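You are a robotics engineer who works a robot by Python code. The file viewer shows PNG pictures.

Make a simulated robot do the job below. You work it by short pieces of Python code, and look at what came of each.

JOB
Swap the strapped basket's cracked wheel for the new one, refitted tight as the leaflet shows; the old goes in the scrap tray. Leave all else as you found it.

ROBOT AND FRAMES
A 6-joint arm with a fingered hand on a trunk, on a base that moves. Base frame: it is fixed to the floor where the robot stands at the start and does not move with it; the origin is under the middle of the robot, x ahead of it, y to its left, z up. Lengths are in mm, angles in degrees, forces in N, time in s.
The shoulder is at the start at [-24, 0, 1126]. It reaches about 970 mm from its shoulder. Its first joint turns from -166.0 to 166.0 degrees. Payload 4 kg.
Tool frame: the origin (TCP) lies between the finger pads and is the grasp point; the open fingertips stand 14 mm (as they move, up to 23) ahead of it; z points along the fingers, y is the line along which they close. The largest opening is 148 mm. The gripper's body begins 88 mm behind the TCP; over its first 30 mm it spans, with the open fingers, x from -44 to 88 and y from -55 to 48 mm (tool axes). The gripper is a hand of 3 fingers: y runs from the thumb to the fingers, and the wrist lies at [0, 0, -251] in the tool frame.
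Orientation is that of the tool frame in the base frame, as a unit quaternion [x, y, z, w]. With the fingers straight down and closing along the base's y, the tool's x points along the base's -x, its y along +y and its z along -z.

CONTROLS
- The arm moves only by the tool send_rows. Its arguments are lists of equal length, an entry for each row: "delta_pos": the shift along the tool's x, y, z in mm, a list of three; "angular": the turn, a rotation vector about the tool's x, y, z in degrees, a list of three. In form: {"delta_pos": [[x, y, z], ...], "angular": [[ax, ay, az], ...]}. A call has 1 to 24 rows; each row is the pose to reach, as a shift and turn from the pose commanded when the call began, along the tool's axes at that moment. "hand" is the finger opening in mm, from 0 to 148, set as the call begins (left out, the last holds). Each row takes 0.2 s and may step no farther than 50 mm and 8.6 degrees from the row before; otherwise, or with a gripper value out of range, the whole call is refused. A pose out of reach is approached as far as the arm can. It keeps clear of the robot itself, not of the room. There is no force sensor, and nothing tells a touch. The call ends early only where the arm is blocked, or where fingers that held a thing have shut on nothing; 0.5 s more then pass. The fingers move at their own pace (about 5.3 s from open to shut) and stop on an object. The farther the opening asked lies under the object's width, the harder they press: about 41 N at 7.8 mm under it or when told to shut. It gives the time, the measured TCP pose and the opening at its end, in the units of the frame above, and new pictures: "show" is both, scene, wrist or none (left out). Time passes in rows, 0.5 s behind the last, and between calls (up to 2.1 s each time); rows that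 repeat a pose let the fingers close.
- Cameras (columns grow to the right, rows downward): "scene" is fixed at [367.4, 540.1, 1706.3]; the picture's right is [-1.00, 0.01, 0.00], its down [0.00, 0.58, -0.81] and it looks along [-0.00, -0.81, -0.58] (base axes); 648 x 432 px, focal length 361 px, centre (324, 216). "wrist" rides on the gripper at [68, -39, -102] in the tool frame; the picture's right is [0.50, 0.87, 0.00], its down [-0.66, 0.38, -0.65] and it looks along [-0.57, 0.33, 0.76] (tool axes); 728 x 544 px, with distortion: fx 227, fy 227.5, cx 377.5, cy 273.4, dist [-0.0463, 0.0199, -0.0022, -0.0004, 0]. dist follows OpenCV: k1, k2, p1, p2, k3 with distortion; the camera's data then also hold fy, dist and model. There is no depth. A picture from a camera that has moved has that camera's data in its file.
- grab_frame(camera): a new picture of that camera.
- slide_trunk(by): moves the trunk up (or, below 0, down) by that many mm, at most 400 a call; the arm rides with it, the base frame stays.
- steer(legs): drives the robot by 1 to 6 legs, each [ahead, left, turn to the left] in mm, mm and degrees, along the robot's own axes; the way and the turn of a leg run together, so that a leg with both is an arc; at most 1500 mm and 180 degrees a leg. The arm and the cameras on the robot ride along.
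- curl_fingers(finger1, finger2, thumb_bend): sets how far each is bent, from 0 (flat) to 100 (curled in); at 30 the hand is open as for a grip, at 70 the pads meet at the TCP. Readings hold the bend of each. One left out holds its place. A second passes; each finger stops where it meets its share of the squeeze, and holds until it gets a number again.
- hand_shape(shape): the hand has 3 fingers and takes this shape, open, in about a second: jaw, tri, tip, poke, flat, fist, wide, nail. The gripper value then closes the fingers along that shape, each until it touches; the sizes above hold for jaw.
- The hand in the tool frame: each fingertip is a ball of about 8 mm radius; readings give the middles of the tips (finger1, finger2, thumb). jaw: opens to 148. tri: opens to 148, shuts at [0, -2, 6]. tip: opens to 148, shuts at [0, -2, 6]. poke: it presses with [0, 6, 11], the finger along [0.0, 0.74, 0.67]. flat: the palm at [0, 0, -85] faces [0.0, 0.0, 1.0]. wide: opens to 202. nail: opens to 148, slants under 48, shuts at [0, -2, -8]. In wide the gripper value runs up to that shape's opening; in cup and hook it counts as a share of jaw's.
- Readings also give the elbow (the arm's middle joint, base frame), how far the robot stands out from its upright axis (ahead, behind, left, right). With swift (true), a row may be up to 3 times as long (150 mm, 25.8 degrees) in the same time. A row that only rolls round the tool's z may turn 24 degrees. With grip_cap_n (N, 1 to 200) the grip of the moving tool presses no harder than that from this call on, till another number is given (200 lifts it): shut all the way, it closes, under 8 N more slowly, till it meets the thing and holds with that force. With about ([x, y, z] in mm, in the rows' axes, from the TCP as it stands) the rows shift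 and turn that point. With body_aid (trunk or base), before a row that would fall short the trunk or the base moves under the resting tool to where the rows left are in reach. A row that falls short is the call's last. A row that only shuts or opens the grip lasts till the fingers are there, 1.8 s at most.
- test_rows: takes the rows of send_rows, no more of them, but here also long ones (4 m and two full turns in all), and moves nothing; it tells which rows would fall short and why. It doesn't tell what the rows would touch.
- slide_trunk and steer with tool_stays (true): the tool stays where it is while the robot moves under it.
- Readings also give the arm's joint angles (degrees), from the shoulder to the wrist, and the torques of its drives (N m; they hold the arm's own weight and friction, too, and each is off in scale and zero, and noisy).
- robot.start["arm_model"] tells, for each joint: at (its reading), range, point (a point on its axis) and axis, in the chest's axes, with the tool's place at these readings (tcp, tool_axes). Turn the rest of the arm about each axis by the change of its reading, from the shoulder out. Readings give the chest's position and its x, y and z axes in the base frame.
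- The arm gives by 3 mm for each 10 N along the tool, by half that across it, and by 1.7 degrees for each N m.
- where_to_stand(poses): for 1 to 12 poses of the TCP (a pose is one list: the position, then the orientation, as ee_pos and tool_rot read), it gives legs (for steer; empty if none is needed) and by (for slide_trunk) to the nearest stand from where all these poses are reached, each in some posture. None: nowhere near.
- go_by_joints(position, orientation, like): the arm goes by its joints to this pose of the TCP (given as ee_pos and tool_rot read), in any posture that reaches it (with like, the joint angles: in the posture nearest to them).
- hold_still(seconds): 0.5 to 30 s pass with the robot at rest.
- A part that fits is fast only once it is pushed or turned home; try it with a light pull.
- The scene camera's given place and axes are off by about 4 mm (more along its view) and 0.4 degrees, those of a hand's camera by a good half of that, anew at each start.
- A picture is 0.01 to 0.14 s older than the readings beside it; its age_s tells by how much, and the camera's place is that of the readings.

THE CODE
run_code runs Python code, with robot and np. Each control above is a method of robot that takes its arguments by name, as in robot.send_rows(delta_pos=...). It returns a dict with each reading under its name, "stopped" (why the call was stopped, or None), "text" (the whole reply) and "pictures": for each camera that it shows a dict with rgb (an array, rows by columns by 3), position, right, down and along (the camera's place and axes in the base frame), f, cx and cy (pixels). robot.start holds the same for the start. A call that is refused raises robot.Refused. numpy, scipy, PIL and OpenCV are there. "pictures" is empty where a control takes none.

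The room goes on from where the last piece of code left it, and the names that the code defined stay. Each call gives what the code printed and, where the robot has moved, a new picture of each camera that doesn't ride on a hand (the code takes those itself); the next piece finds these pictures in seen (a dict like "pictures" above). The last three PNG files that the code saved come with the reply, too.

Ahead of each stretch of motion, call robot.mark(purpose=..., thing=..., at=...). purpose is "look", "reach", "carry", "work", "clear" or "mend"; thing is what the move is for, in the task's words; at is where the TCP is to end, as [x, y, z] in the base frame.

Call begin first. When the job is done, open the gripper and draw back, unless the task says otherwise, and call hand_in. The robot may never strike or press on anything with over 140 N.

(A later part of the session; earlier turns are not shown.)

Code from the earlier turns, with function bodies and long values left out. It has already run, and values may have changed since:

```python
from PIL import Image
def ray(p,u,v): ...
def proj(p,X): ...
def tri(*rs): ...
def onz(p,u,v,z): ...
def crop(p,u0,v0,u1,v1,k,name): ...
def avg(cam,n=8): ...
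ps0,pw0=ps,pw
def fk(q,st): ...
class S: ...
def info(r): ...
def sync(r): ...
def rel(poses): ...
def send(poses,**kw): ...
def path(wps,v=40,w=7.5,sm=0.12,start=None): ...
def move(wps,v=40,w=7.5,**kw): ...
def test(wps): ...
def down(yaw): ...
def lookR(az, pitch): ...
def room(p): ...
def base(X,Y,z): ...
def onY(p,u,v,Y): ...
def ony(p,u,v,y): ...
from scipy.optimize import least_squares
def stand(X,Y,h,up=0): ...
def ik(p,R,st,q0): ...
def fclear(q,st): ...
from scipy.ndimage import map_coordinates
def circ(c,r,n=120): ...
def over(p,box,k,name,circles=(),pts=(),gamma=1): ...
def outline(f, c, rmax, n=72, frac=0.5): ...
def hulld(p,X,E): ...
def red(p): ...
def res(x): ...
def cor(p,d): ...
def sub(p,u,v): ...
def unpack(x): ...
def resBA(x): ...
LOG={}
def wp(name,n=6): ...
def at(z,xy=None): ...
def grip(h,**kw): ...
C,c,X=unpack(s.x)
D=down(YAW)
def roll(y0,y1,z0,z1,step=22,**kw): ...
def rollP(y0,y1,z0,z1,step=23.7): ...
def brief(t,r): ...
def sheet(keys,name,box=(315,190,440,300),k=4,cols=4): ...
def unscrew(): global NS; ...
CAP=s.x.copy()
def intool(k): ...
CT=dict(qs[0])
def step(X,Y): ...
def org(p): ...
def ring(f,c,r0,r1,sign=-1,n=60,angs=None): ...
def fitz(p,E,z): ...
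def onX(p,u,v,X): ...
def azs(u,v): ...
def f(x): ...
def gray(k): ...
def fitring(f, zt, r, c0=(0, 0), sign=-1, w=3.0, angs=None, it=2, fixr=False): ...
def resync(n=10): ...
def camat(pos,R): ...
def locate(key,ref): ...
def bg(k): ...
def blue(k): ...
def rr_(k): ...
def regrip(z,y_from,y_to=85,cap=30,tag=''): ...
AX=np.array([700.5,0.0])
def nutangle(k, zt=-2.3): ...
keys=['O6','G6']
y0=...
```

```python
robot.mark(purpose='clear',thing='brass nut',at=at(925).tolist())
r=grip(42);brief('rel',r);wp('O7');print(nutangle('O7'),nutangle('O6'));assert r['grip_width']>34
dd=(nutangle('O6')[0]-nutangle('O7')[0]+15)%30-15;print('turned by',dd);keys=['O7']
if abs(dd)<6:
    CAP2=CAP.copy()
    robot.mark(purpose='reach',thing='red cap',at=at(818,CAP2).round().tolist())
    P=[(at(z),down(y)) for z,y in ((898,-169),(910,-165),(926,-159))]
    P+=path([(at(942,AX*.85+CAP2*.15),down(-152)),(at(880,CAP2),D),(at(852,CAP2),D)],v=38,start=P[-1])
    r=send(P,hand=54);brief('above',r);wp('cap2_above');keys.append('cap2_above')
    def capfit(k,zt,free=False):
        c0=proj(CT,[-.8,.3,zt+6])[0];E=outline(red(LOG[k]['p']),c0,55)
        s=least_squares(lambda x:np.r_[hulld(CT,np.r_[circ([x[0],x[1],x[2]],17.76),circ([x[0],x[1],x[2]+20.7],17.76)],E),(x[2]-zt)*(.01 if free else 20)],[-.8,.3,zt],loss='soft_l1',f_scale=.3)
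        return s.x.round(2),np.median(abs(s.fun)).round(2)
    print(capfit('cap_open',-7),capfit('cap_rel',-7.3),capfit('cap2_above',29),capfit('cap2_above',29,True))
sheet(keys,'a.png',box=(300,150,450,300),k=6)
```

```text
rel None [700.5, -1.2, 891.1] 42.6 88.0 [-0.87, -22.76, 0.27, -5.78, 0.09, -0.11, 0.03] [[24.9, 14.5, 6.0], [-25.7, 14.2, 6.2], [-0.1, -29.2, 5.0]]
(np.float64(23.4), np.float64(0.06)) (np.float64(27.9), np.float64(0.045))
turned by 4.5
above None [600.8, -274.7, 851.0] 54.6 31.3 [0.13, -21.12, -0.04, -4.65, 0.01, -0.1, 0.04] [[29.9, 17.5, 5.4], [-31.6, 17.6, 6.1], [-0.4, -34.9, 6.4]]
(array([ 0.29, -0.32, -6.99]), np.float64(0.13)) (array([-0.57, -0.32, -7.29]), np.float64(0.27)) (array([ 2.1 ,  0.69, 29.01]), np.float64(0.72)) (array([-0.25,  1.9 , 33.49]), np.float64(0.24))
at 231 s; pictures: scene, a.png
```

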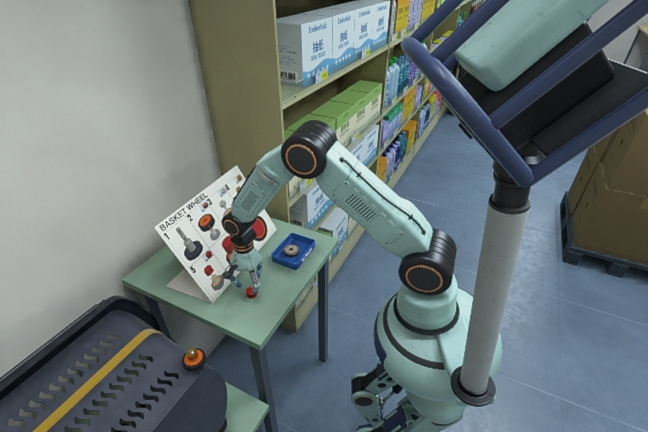

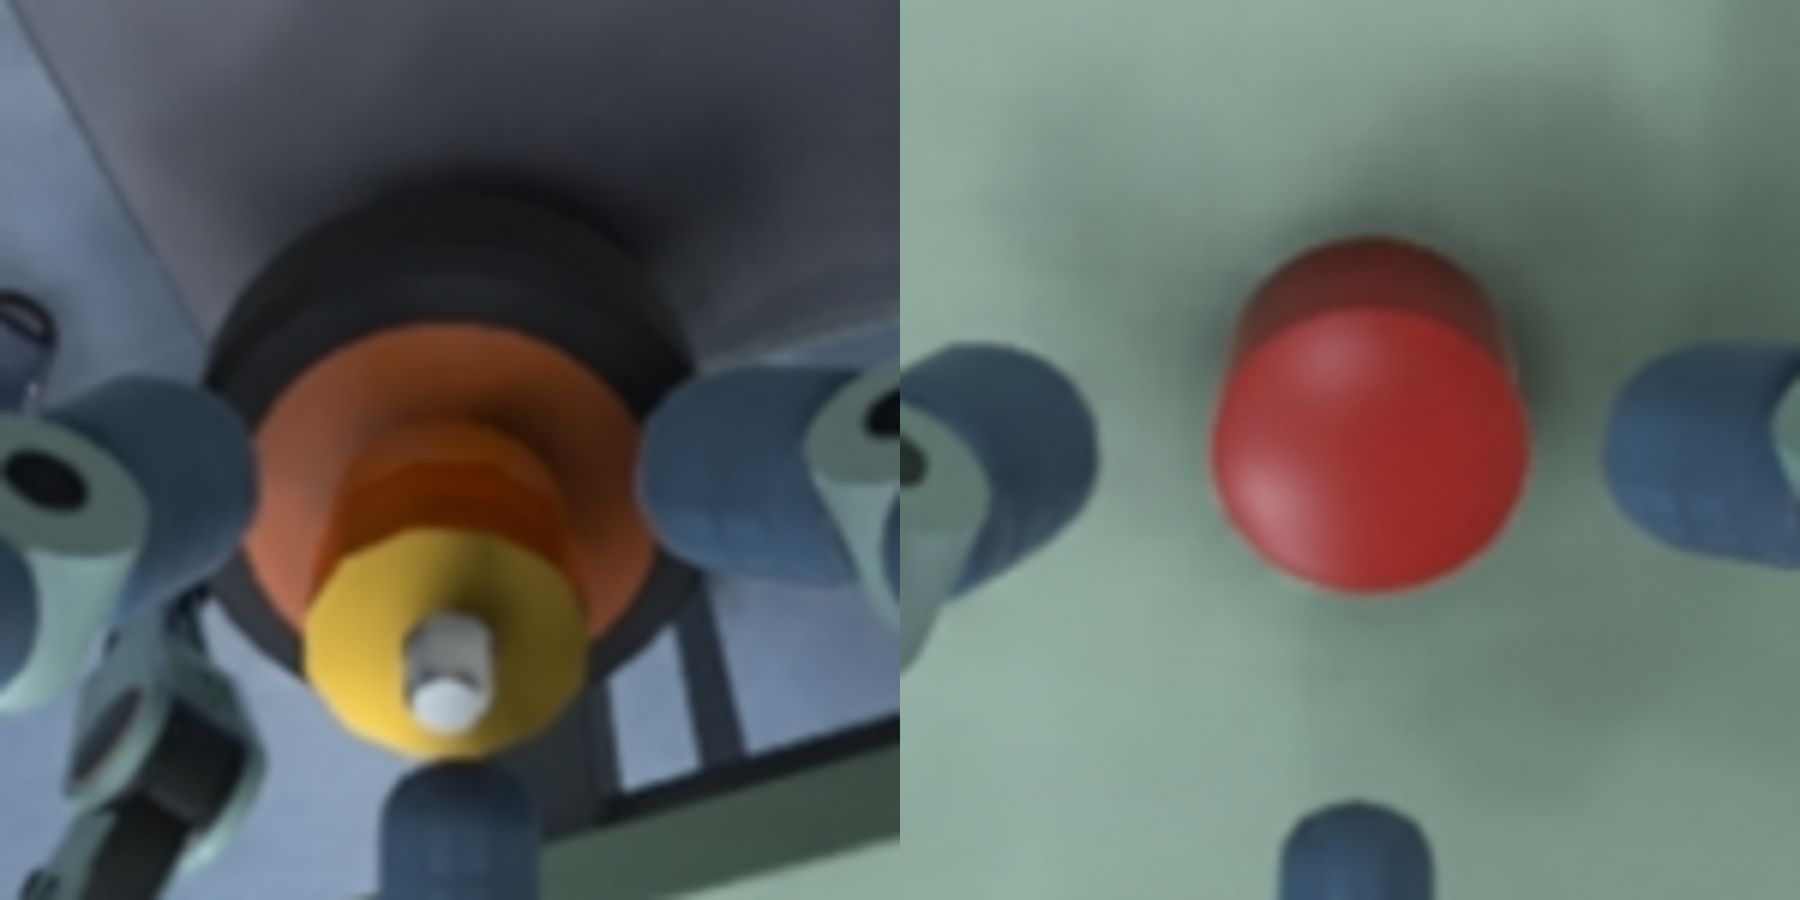

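```python
CAP2=CAP2+D.apply([1.9,1.0,0])[:2]
r=send([(at(z,CAP2),D) for z in (844,832,822,817.3)]);brief('down',r);wp('cap2_open');x,e=capfit('cap2_open',-5.5);print(x,e)
CAP2=CAP2+D.apply([*(x[:2]-[-.1,-.2]),0])[:2]*.8
r=send([(at(817,CAP2),D)]*6,hand=26,grip_cap_n=30);brief('grip',r);wp('cap2_grip')
sheet(['cap2_open','cap2_grip','cap_grip'],'a.png',box=(300,170,450,320),k=4)
```

```text
down None [604.1, -274.3, 817.3] 54.6 31.5 [0.51, -21.64, 0.09, -4.3, 0.13, -0.13, -0.04] [[29.9, 17.5, 5.4], [-31.6, 17.6, 6.1], [-0.4, -34.9, 6.4]]
[-2.08 -0.38 -5.45] 1.17
grip None [602.9, -275.8, 817.1] 33.4 31.3 [0.46, -21.06, 0.26, -4.41, 0.07, -0.06, 0.03] [[17.9, 10.6, 4.8], [-19.7, 11.1, 4.4], [-0.2, -20.9, 4.2]]
at 233 s; pictures: scene, a.png
```

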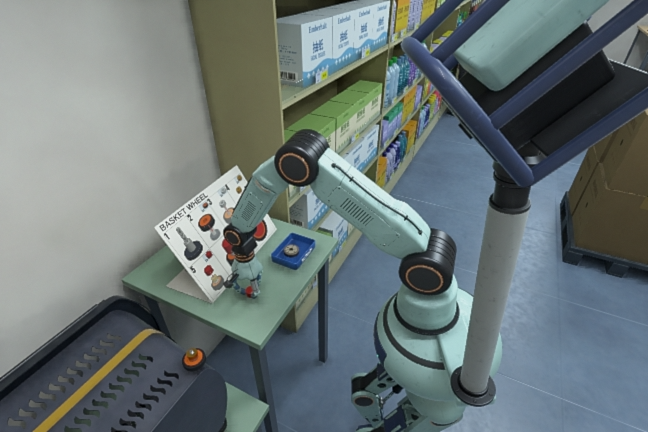

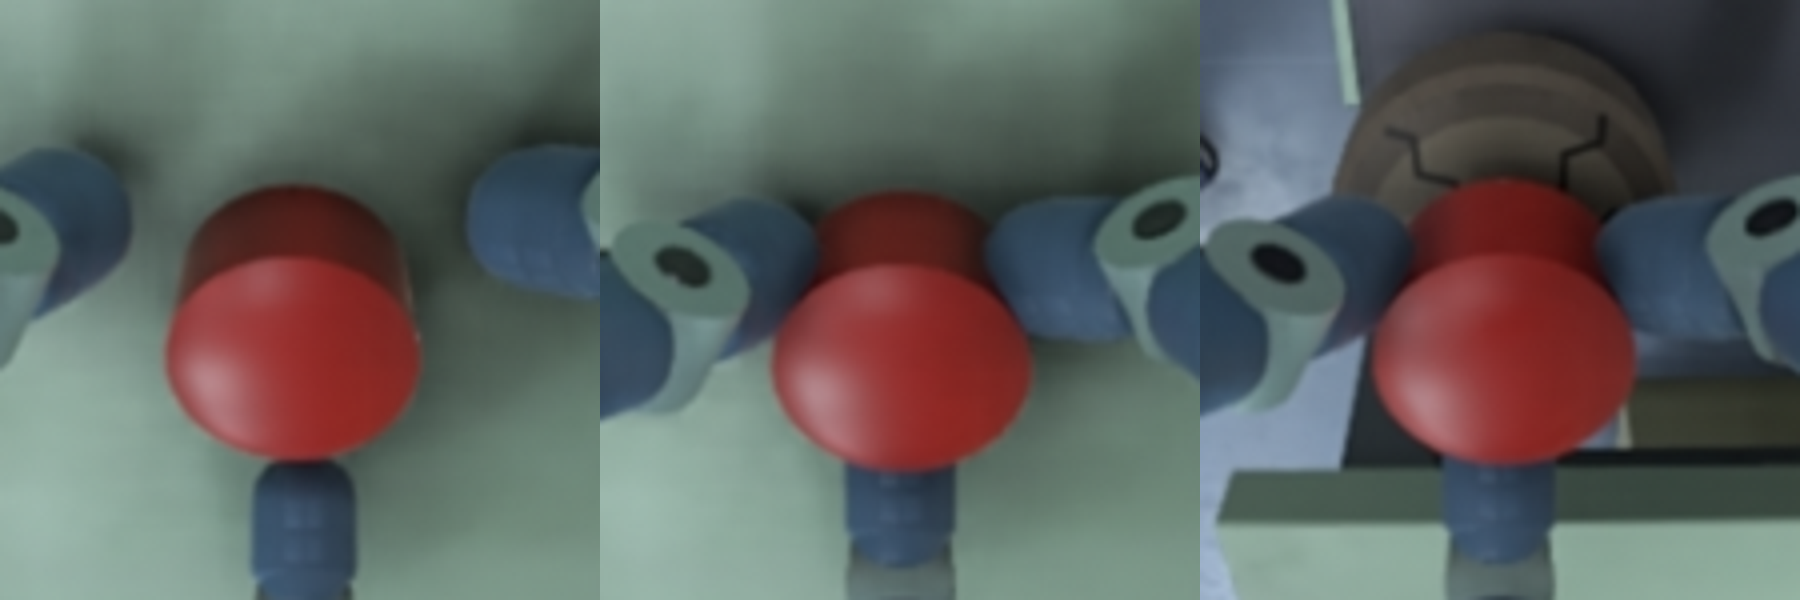

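```python
robot.mark(purpose='carry',thing='red cap',at=at(899).tolist())
CP=AX-D.apply([-1.0,.3,0])[:2]
P=[(at(z,CAP2),D) for z in (823,836)]
P+=path([(at(872,CAP2),D),(at(944,CP*.85+CAP2*.15),D),(at(938,CP),D)],v=38,start=P[-1])+[(at(z,CP),D) for z in (930,923,920,920)]
r=send(P);brief('over',r);wp('cap2_over');k='cap2_over'
for kk,zt in (('cap_open',-7),('cap_grip',-7.7),(k,-6.5)): print(kk,fitring(rr_(kk)-.5*LOG[kk]['p']['rgb'][...,1],zt,17.6,c0=(-1,0),w=2.5))
print('old wheel',fitring(gray('cap_open'),27.5,22.25,angs=np.arange(-110,51,4),w=2),fitring(gray('cap_grip'),26.8,22.25,angs=np.arange(-80,21,4),w=2,fixr=True))
xw,e=fitring(org(LOG[k]['p']),48.5,22.25,angs=np.arange(-125,66,4),c0=(-1,0),w=3);print('wheel',xw,e)
sheet([k],'a.png',box=(300,150,450,300),k=7)
```

```text
over None [700.8, 2.0, 920.1] 33.5 65.9 [-0.97, -22.28, 0.12, -5.98, 0.12, -0.19, 0.04] [[19.8, 11.2, 5.2], [-18.4, 11.5, 4.5], [-0.2, -20.9, 4.2]]
cap_open (array([ 0.62, -0.37, 17.72]), 0.06)
cap_grip (array([ 1.  , -0.16, 17.78]), 0.05)
cap2_over (array([-1.15,  0.64, 17.94]), 0.05)
old wheel (array([-0.91,  0.31, 22.32]), 0.04) (array([-0.41,  0.48, 22.25]), 0.06)
wheel [-2.77  0.52 22.22] 0.03
at 237 s; pictures: scene, a.png
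```

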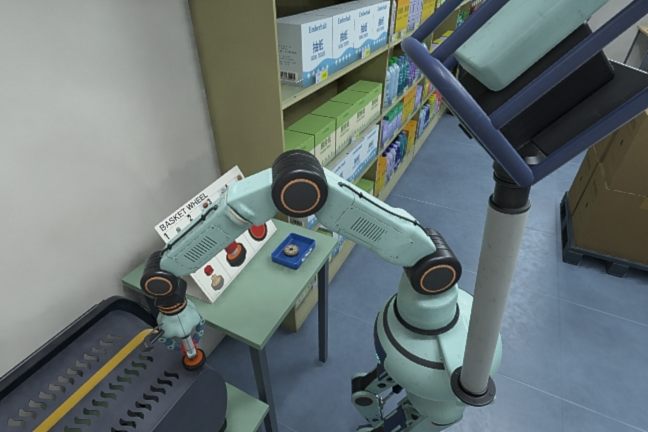

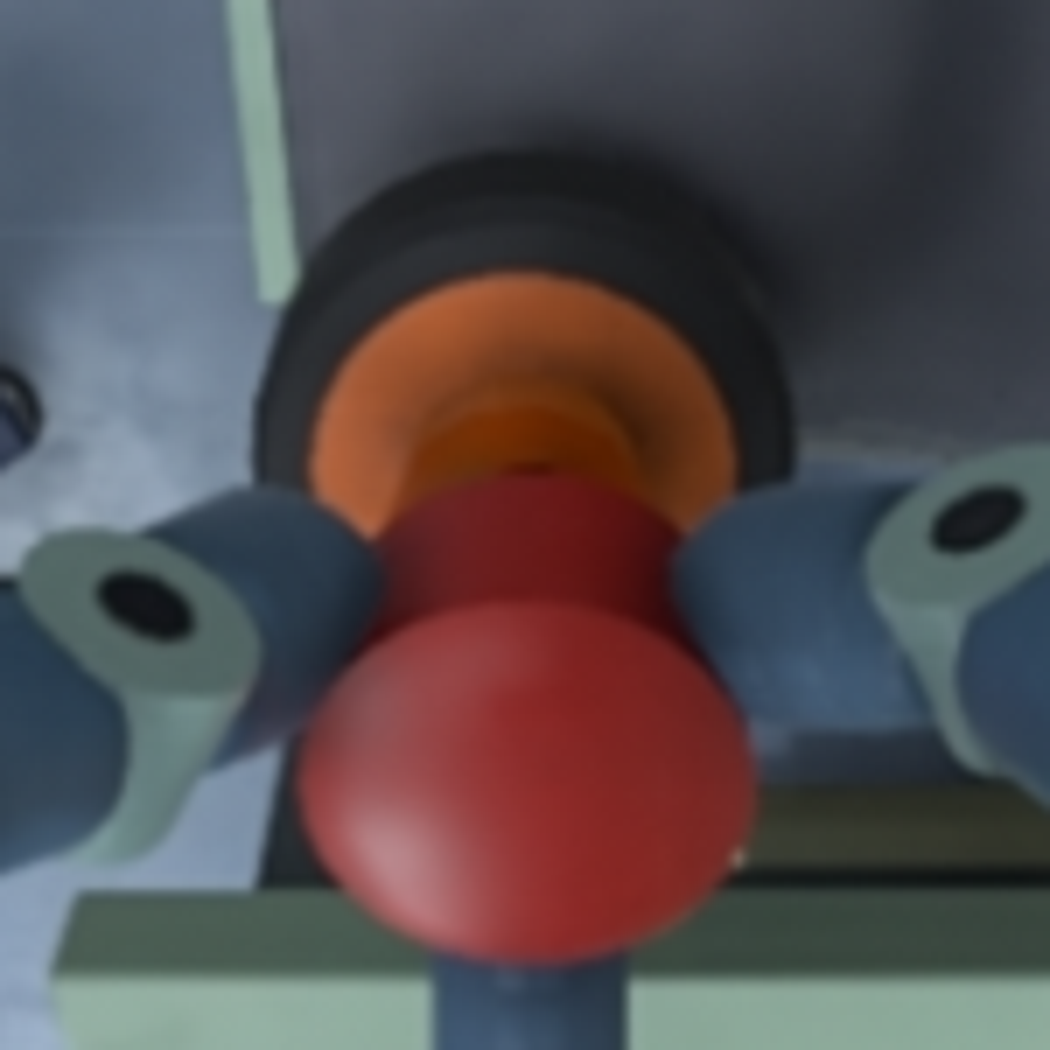

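```python
CP=CP+D.apply([-1.0,-.45,0])[:2]
def capstate(k,z):
    c,_=fitring(rr_(k)-.5*LOG[k]['p']['rgb'][...,1],-5.6,18.1,c0=(-1.7,1),w=2)
    w,_=fitring(org(LOG[k]['p']),z-871.5,22.25,angs=np.arange(-80,21,3),c0=(-1.7,1),w=3,fixr=True);print(k,'cap',c,'wheel',w)
r=send([(at(z,CP),D) for z in (917,913,910,907.5,905)]);brief('in',r);wp('cap2_in');keys=['cap2_in'];capstate('cap2_in',905)
if r['joint torques'][1]<-19.5:
    robot.mark(purpose='work',thing='red cap',at=at(898.5,CP).round(1).tolist())
    r=send([(at(z,CP),D) for z in (902,899,896.5,894,892.5)],grip_cap_n=36);brief('press',r);wp('cap2_press');keys.append('cap2_press');capstate('cap2_press',898.6)
sheet(keys+['cap_grip'],'a.png',box=(300,160,450,310),k=4)
```

```text
in None [700.4, -0.8, 905.9] 33.5 65.8 [-1.07, -22.87, 0.1, -5.89, 0.07, -0.18, 0.07] [[19.8, 11.2, 5.2], [-18.4, 11.5, 4.5], [-0.2, -20.9, 4.2]]
cap2_in cap [-1.79  0.99 18.1 ] wheel [-1.62  0.47 22.25]
press None [700.2, 1.3, 898.2] 34.2 65.9 [-0.73, -15.94, 0.13, -3.26, 0.0, -0.49, 0.08] [[19.0, 10.7, 3.9], [-18.5, 12.7, 4.3], [-0.2, -20.9, 4.2]]
cap2_press cap [-2.24  1.92 18.24] wheel [-1.73  1.21 22.25]
at 239 s; pictures: scene, a.png
```

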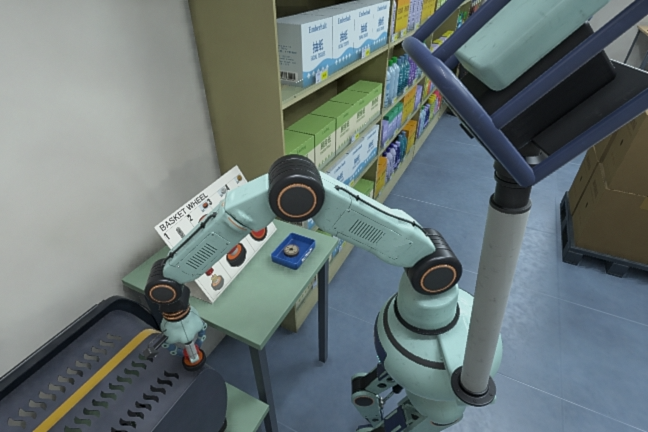

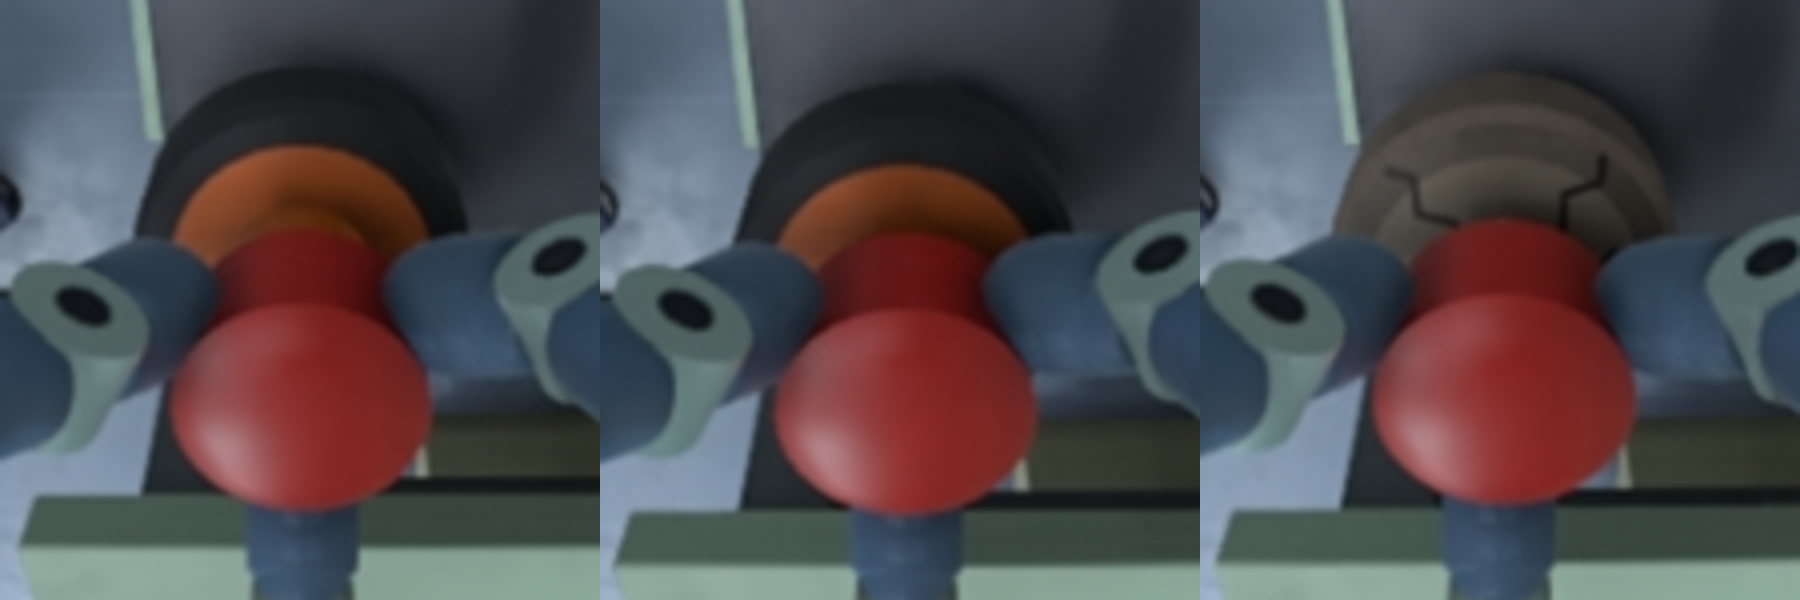

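```python
r=send([(at(z,CP),D) for z in (890.5,888.5,886.5)],grip_cap_n=41);brief('press2',r);wp('cap2_press2');capstate('cap2_press2',897.5)
sheet(['cap2_press','cap2_press2','cap_grip'],'a.png',box=(300,160,450,310),k=4)
```

```text
press2 None [700.4, 1.0, 895.5] 34.9 66.0 [-0.23, -10.58, 0.02, -0.8, -0.02, -0.49, 0.05] [[19.0, 10.7, 3.9], [-18.5, 12.7, 4.3], [-0.4, -19.8, 3.5]]
cap2_press2 cap [-2.79  2.48 18.44] wheel [-1.68  1.78 22.25]
at 240 s; pictures: scene, a.png
```

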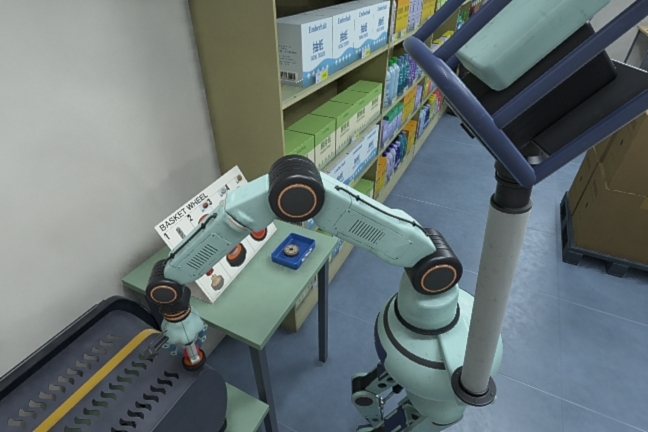

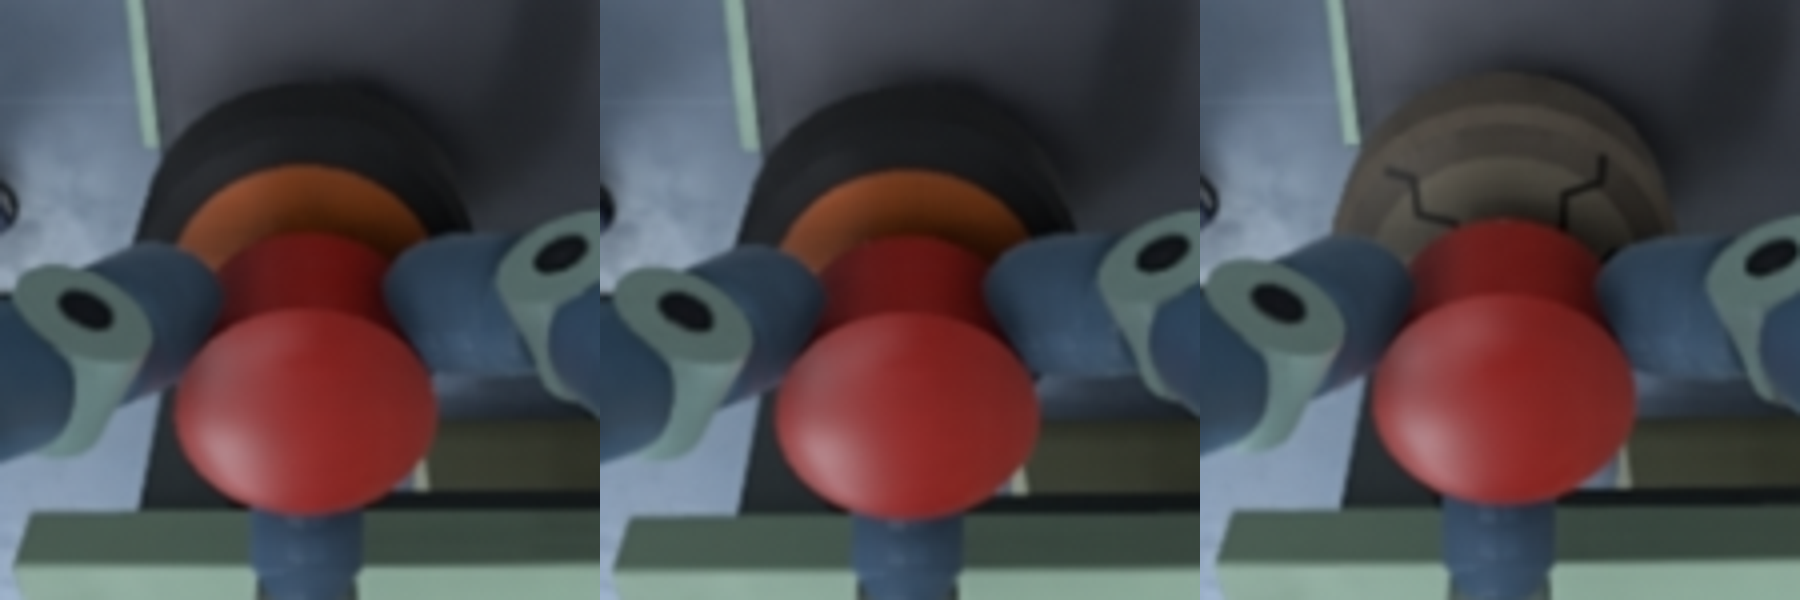

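```python
r=send([(at(z,CP),D) for z in (891,895,897.5,899,899.8)]);brief('pull',r);wp('cap2_pull');capstate('cap2_pull',898.5)
sheet(['cap2_press2','cap2_pull','cap_grip'],'a.png',box=(300,160,450,310),k=4)
```

```text
pull None [700.5, 1.5, 896.6] 34.6 65.8 [-0.56, -25.57, 0.07, -8.67, -0.09, -0.67, 0.13] [[19.0, 10.7, 3.9], [-18.5, 12.7, 4.3], [0.0, -21.0, 4.2]]
cap2_pull cap [-1.95  1.64 18.16] wheel [-1.44  1.51 22.25]
at 241 s; pictures: scene, a.png
```

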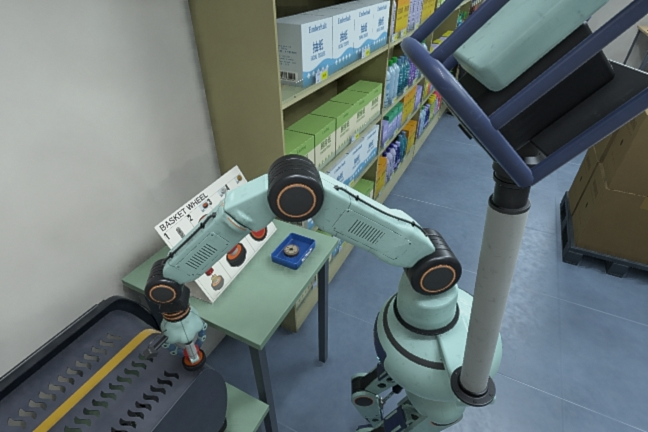

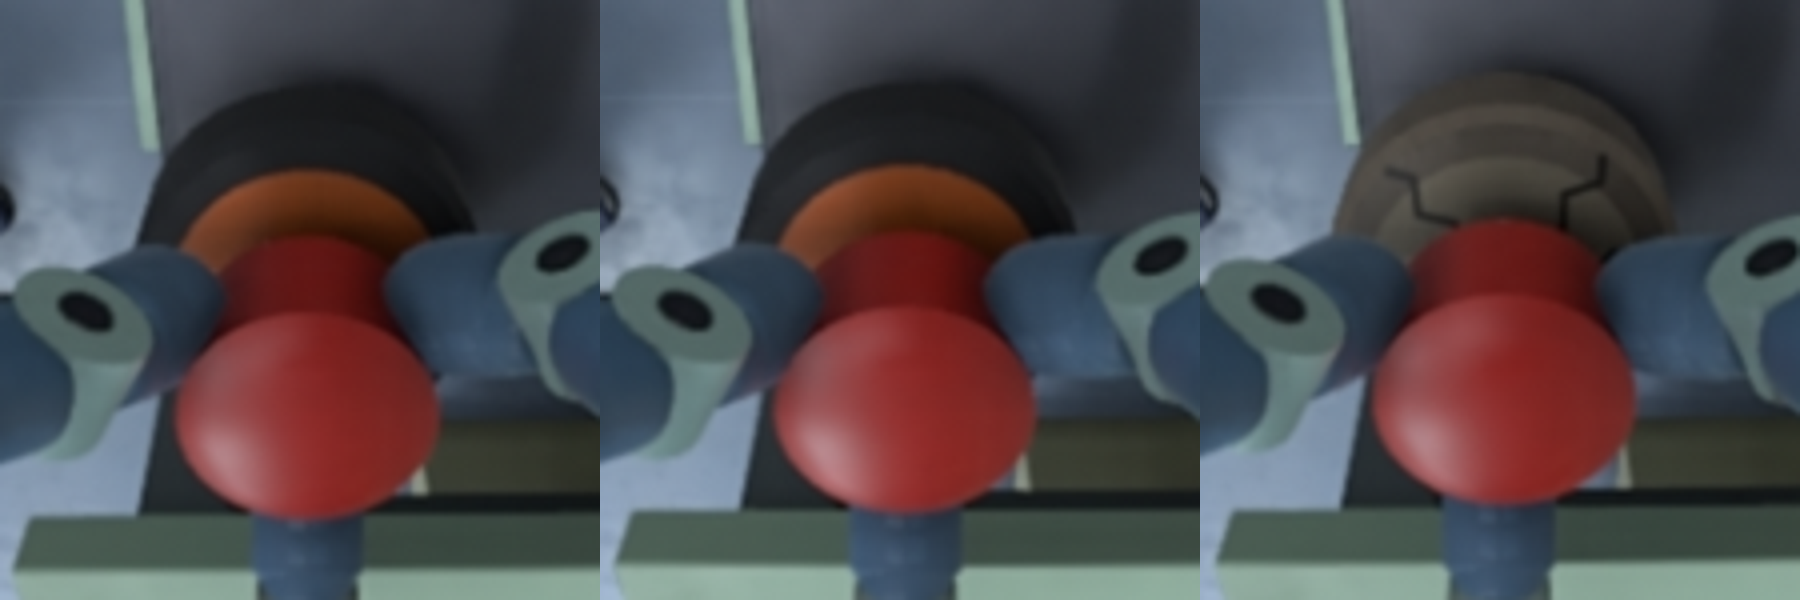

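```python
pe=np.array([600,-40,1080.])
robot.mark(purpose='clear',thing='red cap',at=pe.tolist())
r=send([(at(897.5,CP),D)]*4,hand=62);brief('rel',r);wp('fin_open');assert r['grip_width']>50
capstate('fin_open',897.5)
P=[(at(z,CP),D) for z in (904,918,942)]
P+=path([(at(975,CP),D),(pe,D)],v=40,start=P[-1])
r=send(P,hand=100);info(r);p=wp('fin');crop(p,0,0,728,544,2,'a.png')
sf=avg('scene')
Image.fromarray(np.hstack([ps0['rgb'][150:432,60:345],sf['rgb'][150:432,60:345]])).resize((1710,846),Image.BICUBIC).save('b.png')
sheet(['cap_open','fin_open'],'c.png',box=(300,160,450,310),k=5)
```

```text
rel None [700.7, 1.6, 896.8] 62.1 65.9 [-0.75, -21.95, 0.23, -5.97, 0.11, -0.1, 0.04] [[34.4, 19.4, 5.6], [-32.6, 19.5, 5.7], [-0.1, -38.0, 6.3]]
fin_open cap [-2.11  1.53 18.16] wheel [-1.39  1.2  22.25]
{'stopped': None, 'time_s': 244.8, 'ee_pos': [600.8, -39.0, 1079.7], 'tool_rot': [0.959, 0.285, 0.002, 0.0], 'grip_width': 98.2, 'fingertips': [[50.4, 29.6, 6.1], [-49.4, 29.2, 6.1], [-0.3, -58.3, 6.5]], 'joint angles': [-5.1, 11.8, 0.0, 100.0, -0.7, 60.4, 62.5], 'joint torques': [-0.86, -15.37, 0.22, -7.15, 0.04, 0.0, 0.06], 'robot x, y, heading': [141.0, -79.5, 0.3]}
at 245 s; pictures: scene, a.png, b.png, c.png
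```

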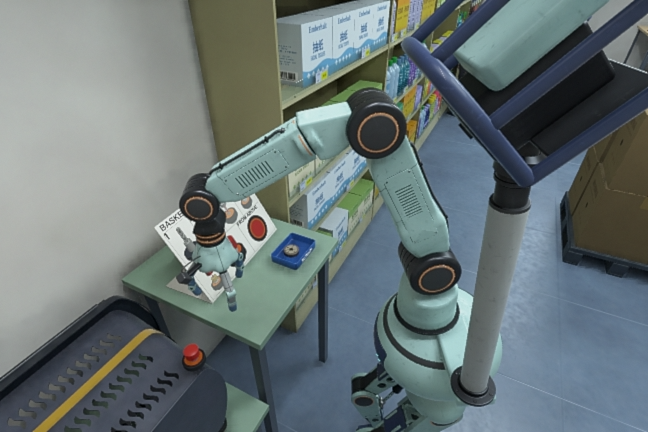

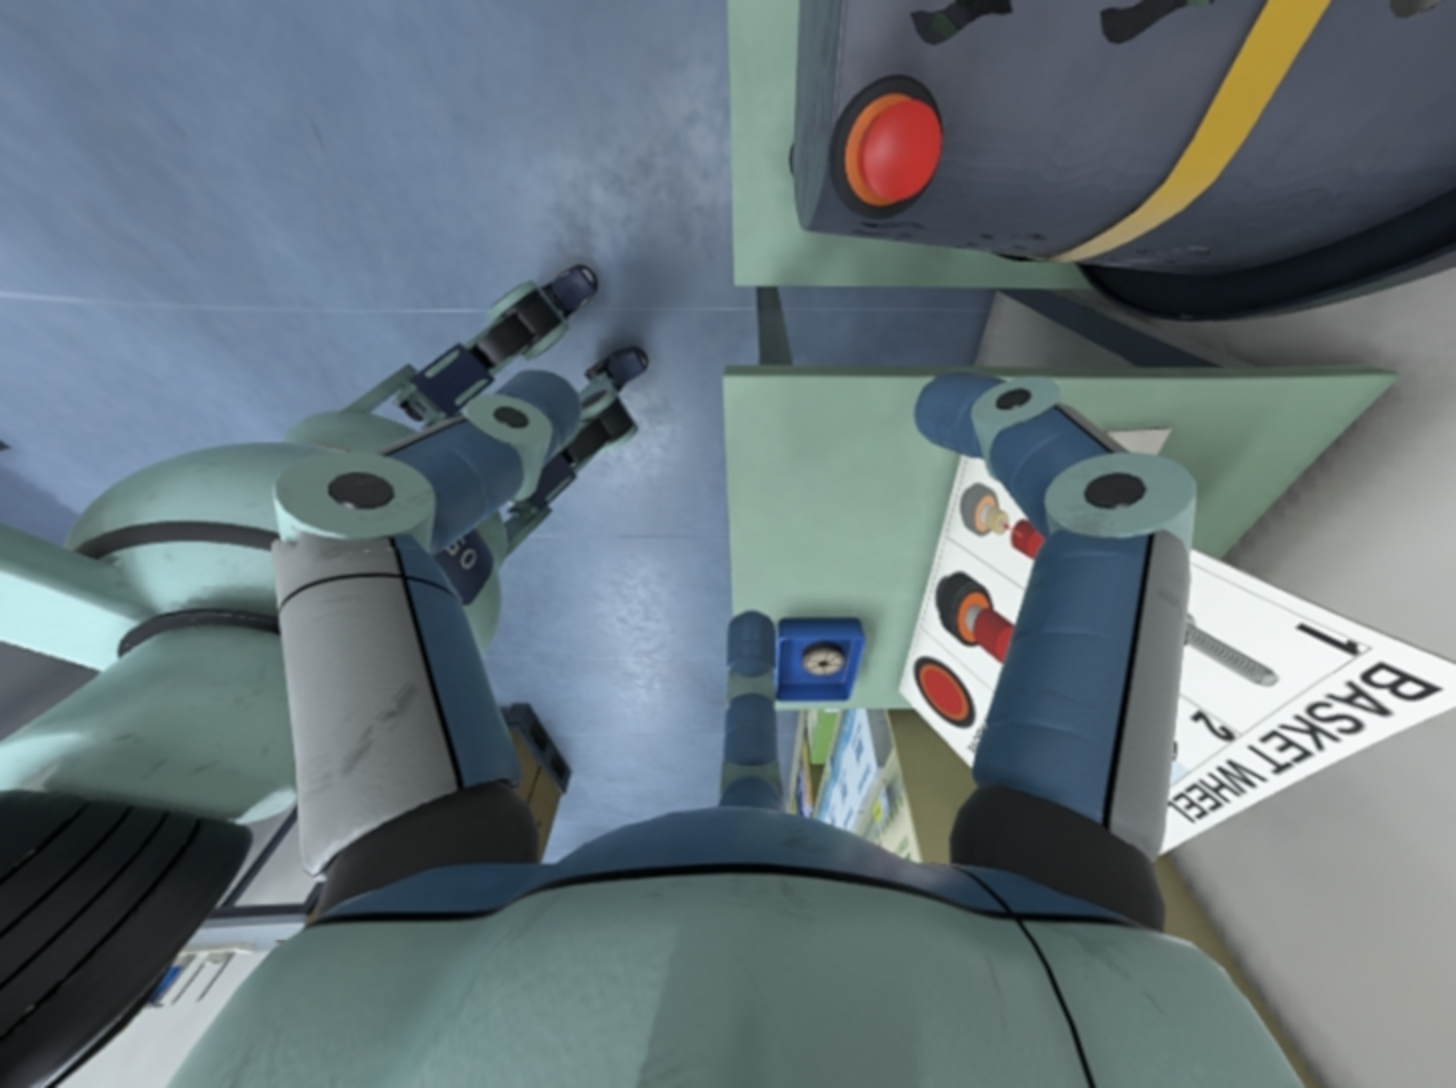

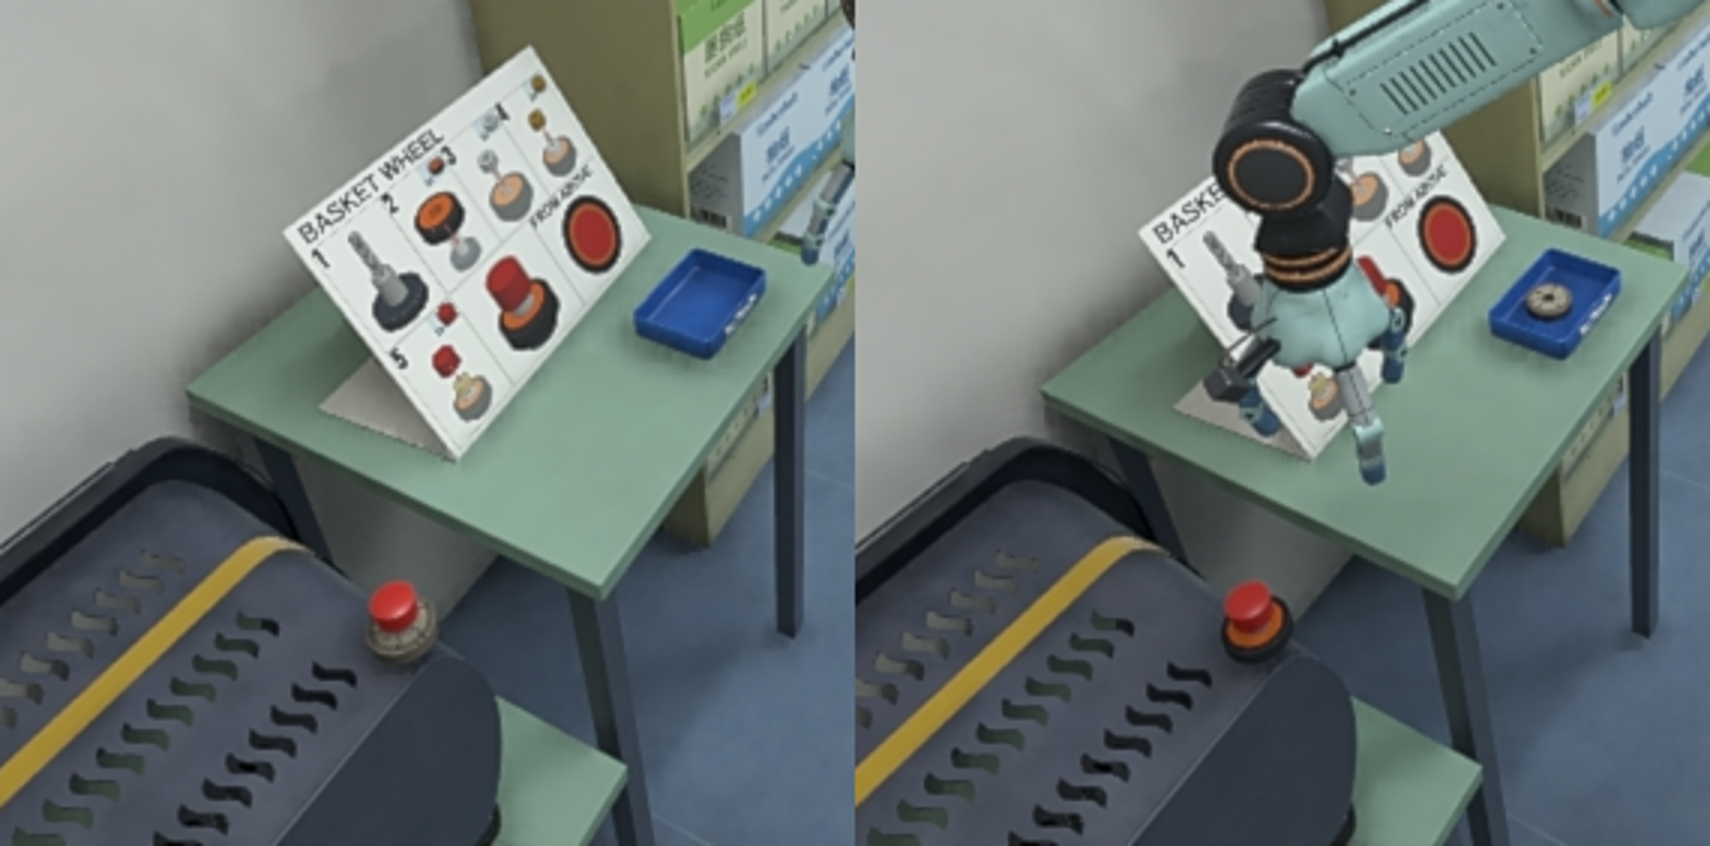

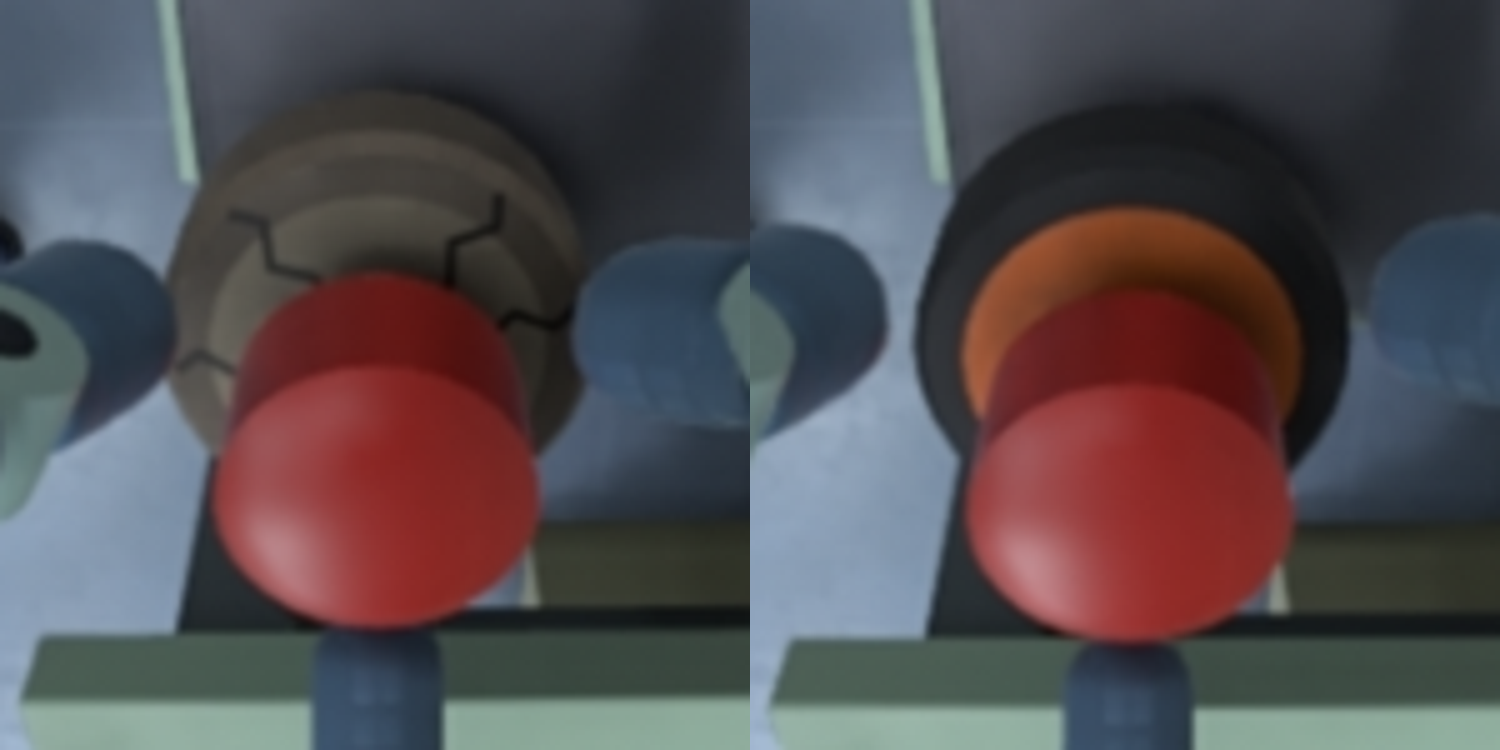

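```python
for p in (ps0,avg('scene',16)):
    E=outline(red(p),[190.6,350],20,n=120);top=E[E[:,1]<349];print(top.mean(0).round(2),E[:,1].min().round(2),E[84:97,1].mean().round(2))
print('px per mm of height',(proj(C['s'],at(905))-proj(C['s'],at(904))).round(2))
```

```text
[190.93 345.26] 343.25 343.54
[190.96 345.28] 343.33 343.59
px per mm of height [[-0.09 -0.24]]
at 245 s; pictures: none, as the robot has not moved
```

Request:
hand_in()

```text
Handed in.
```

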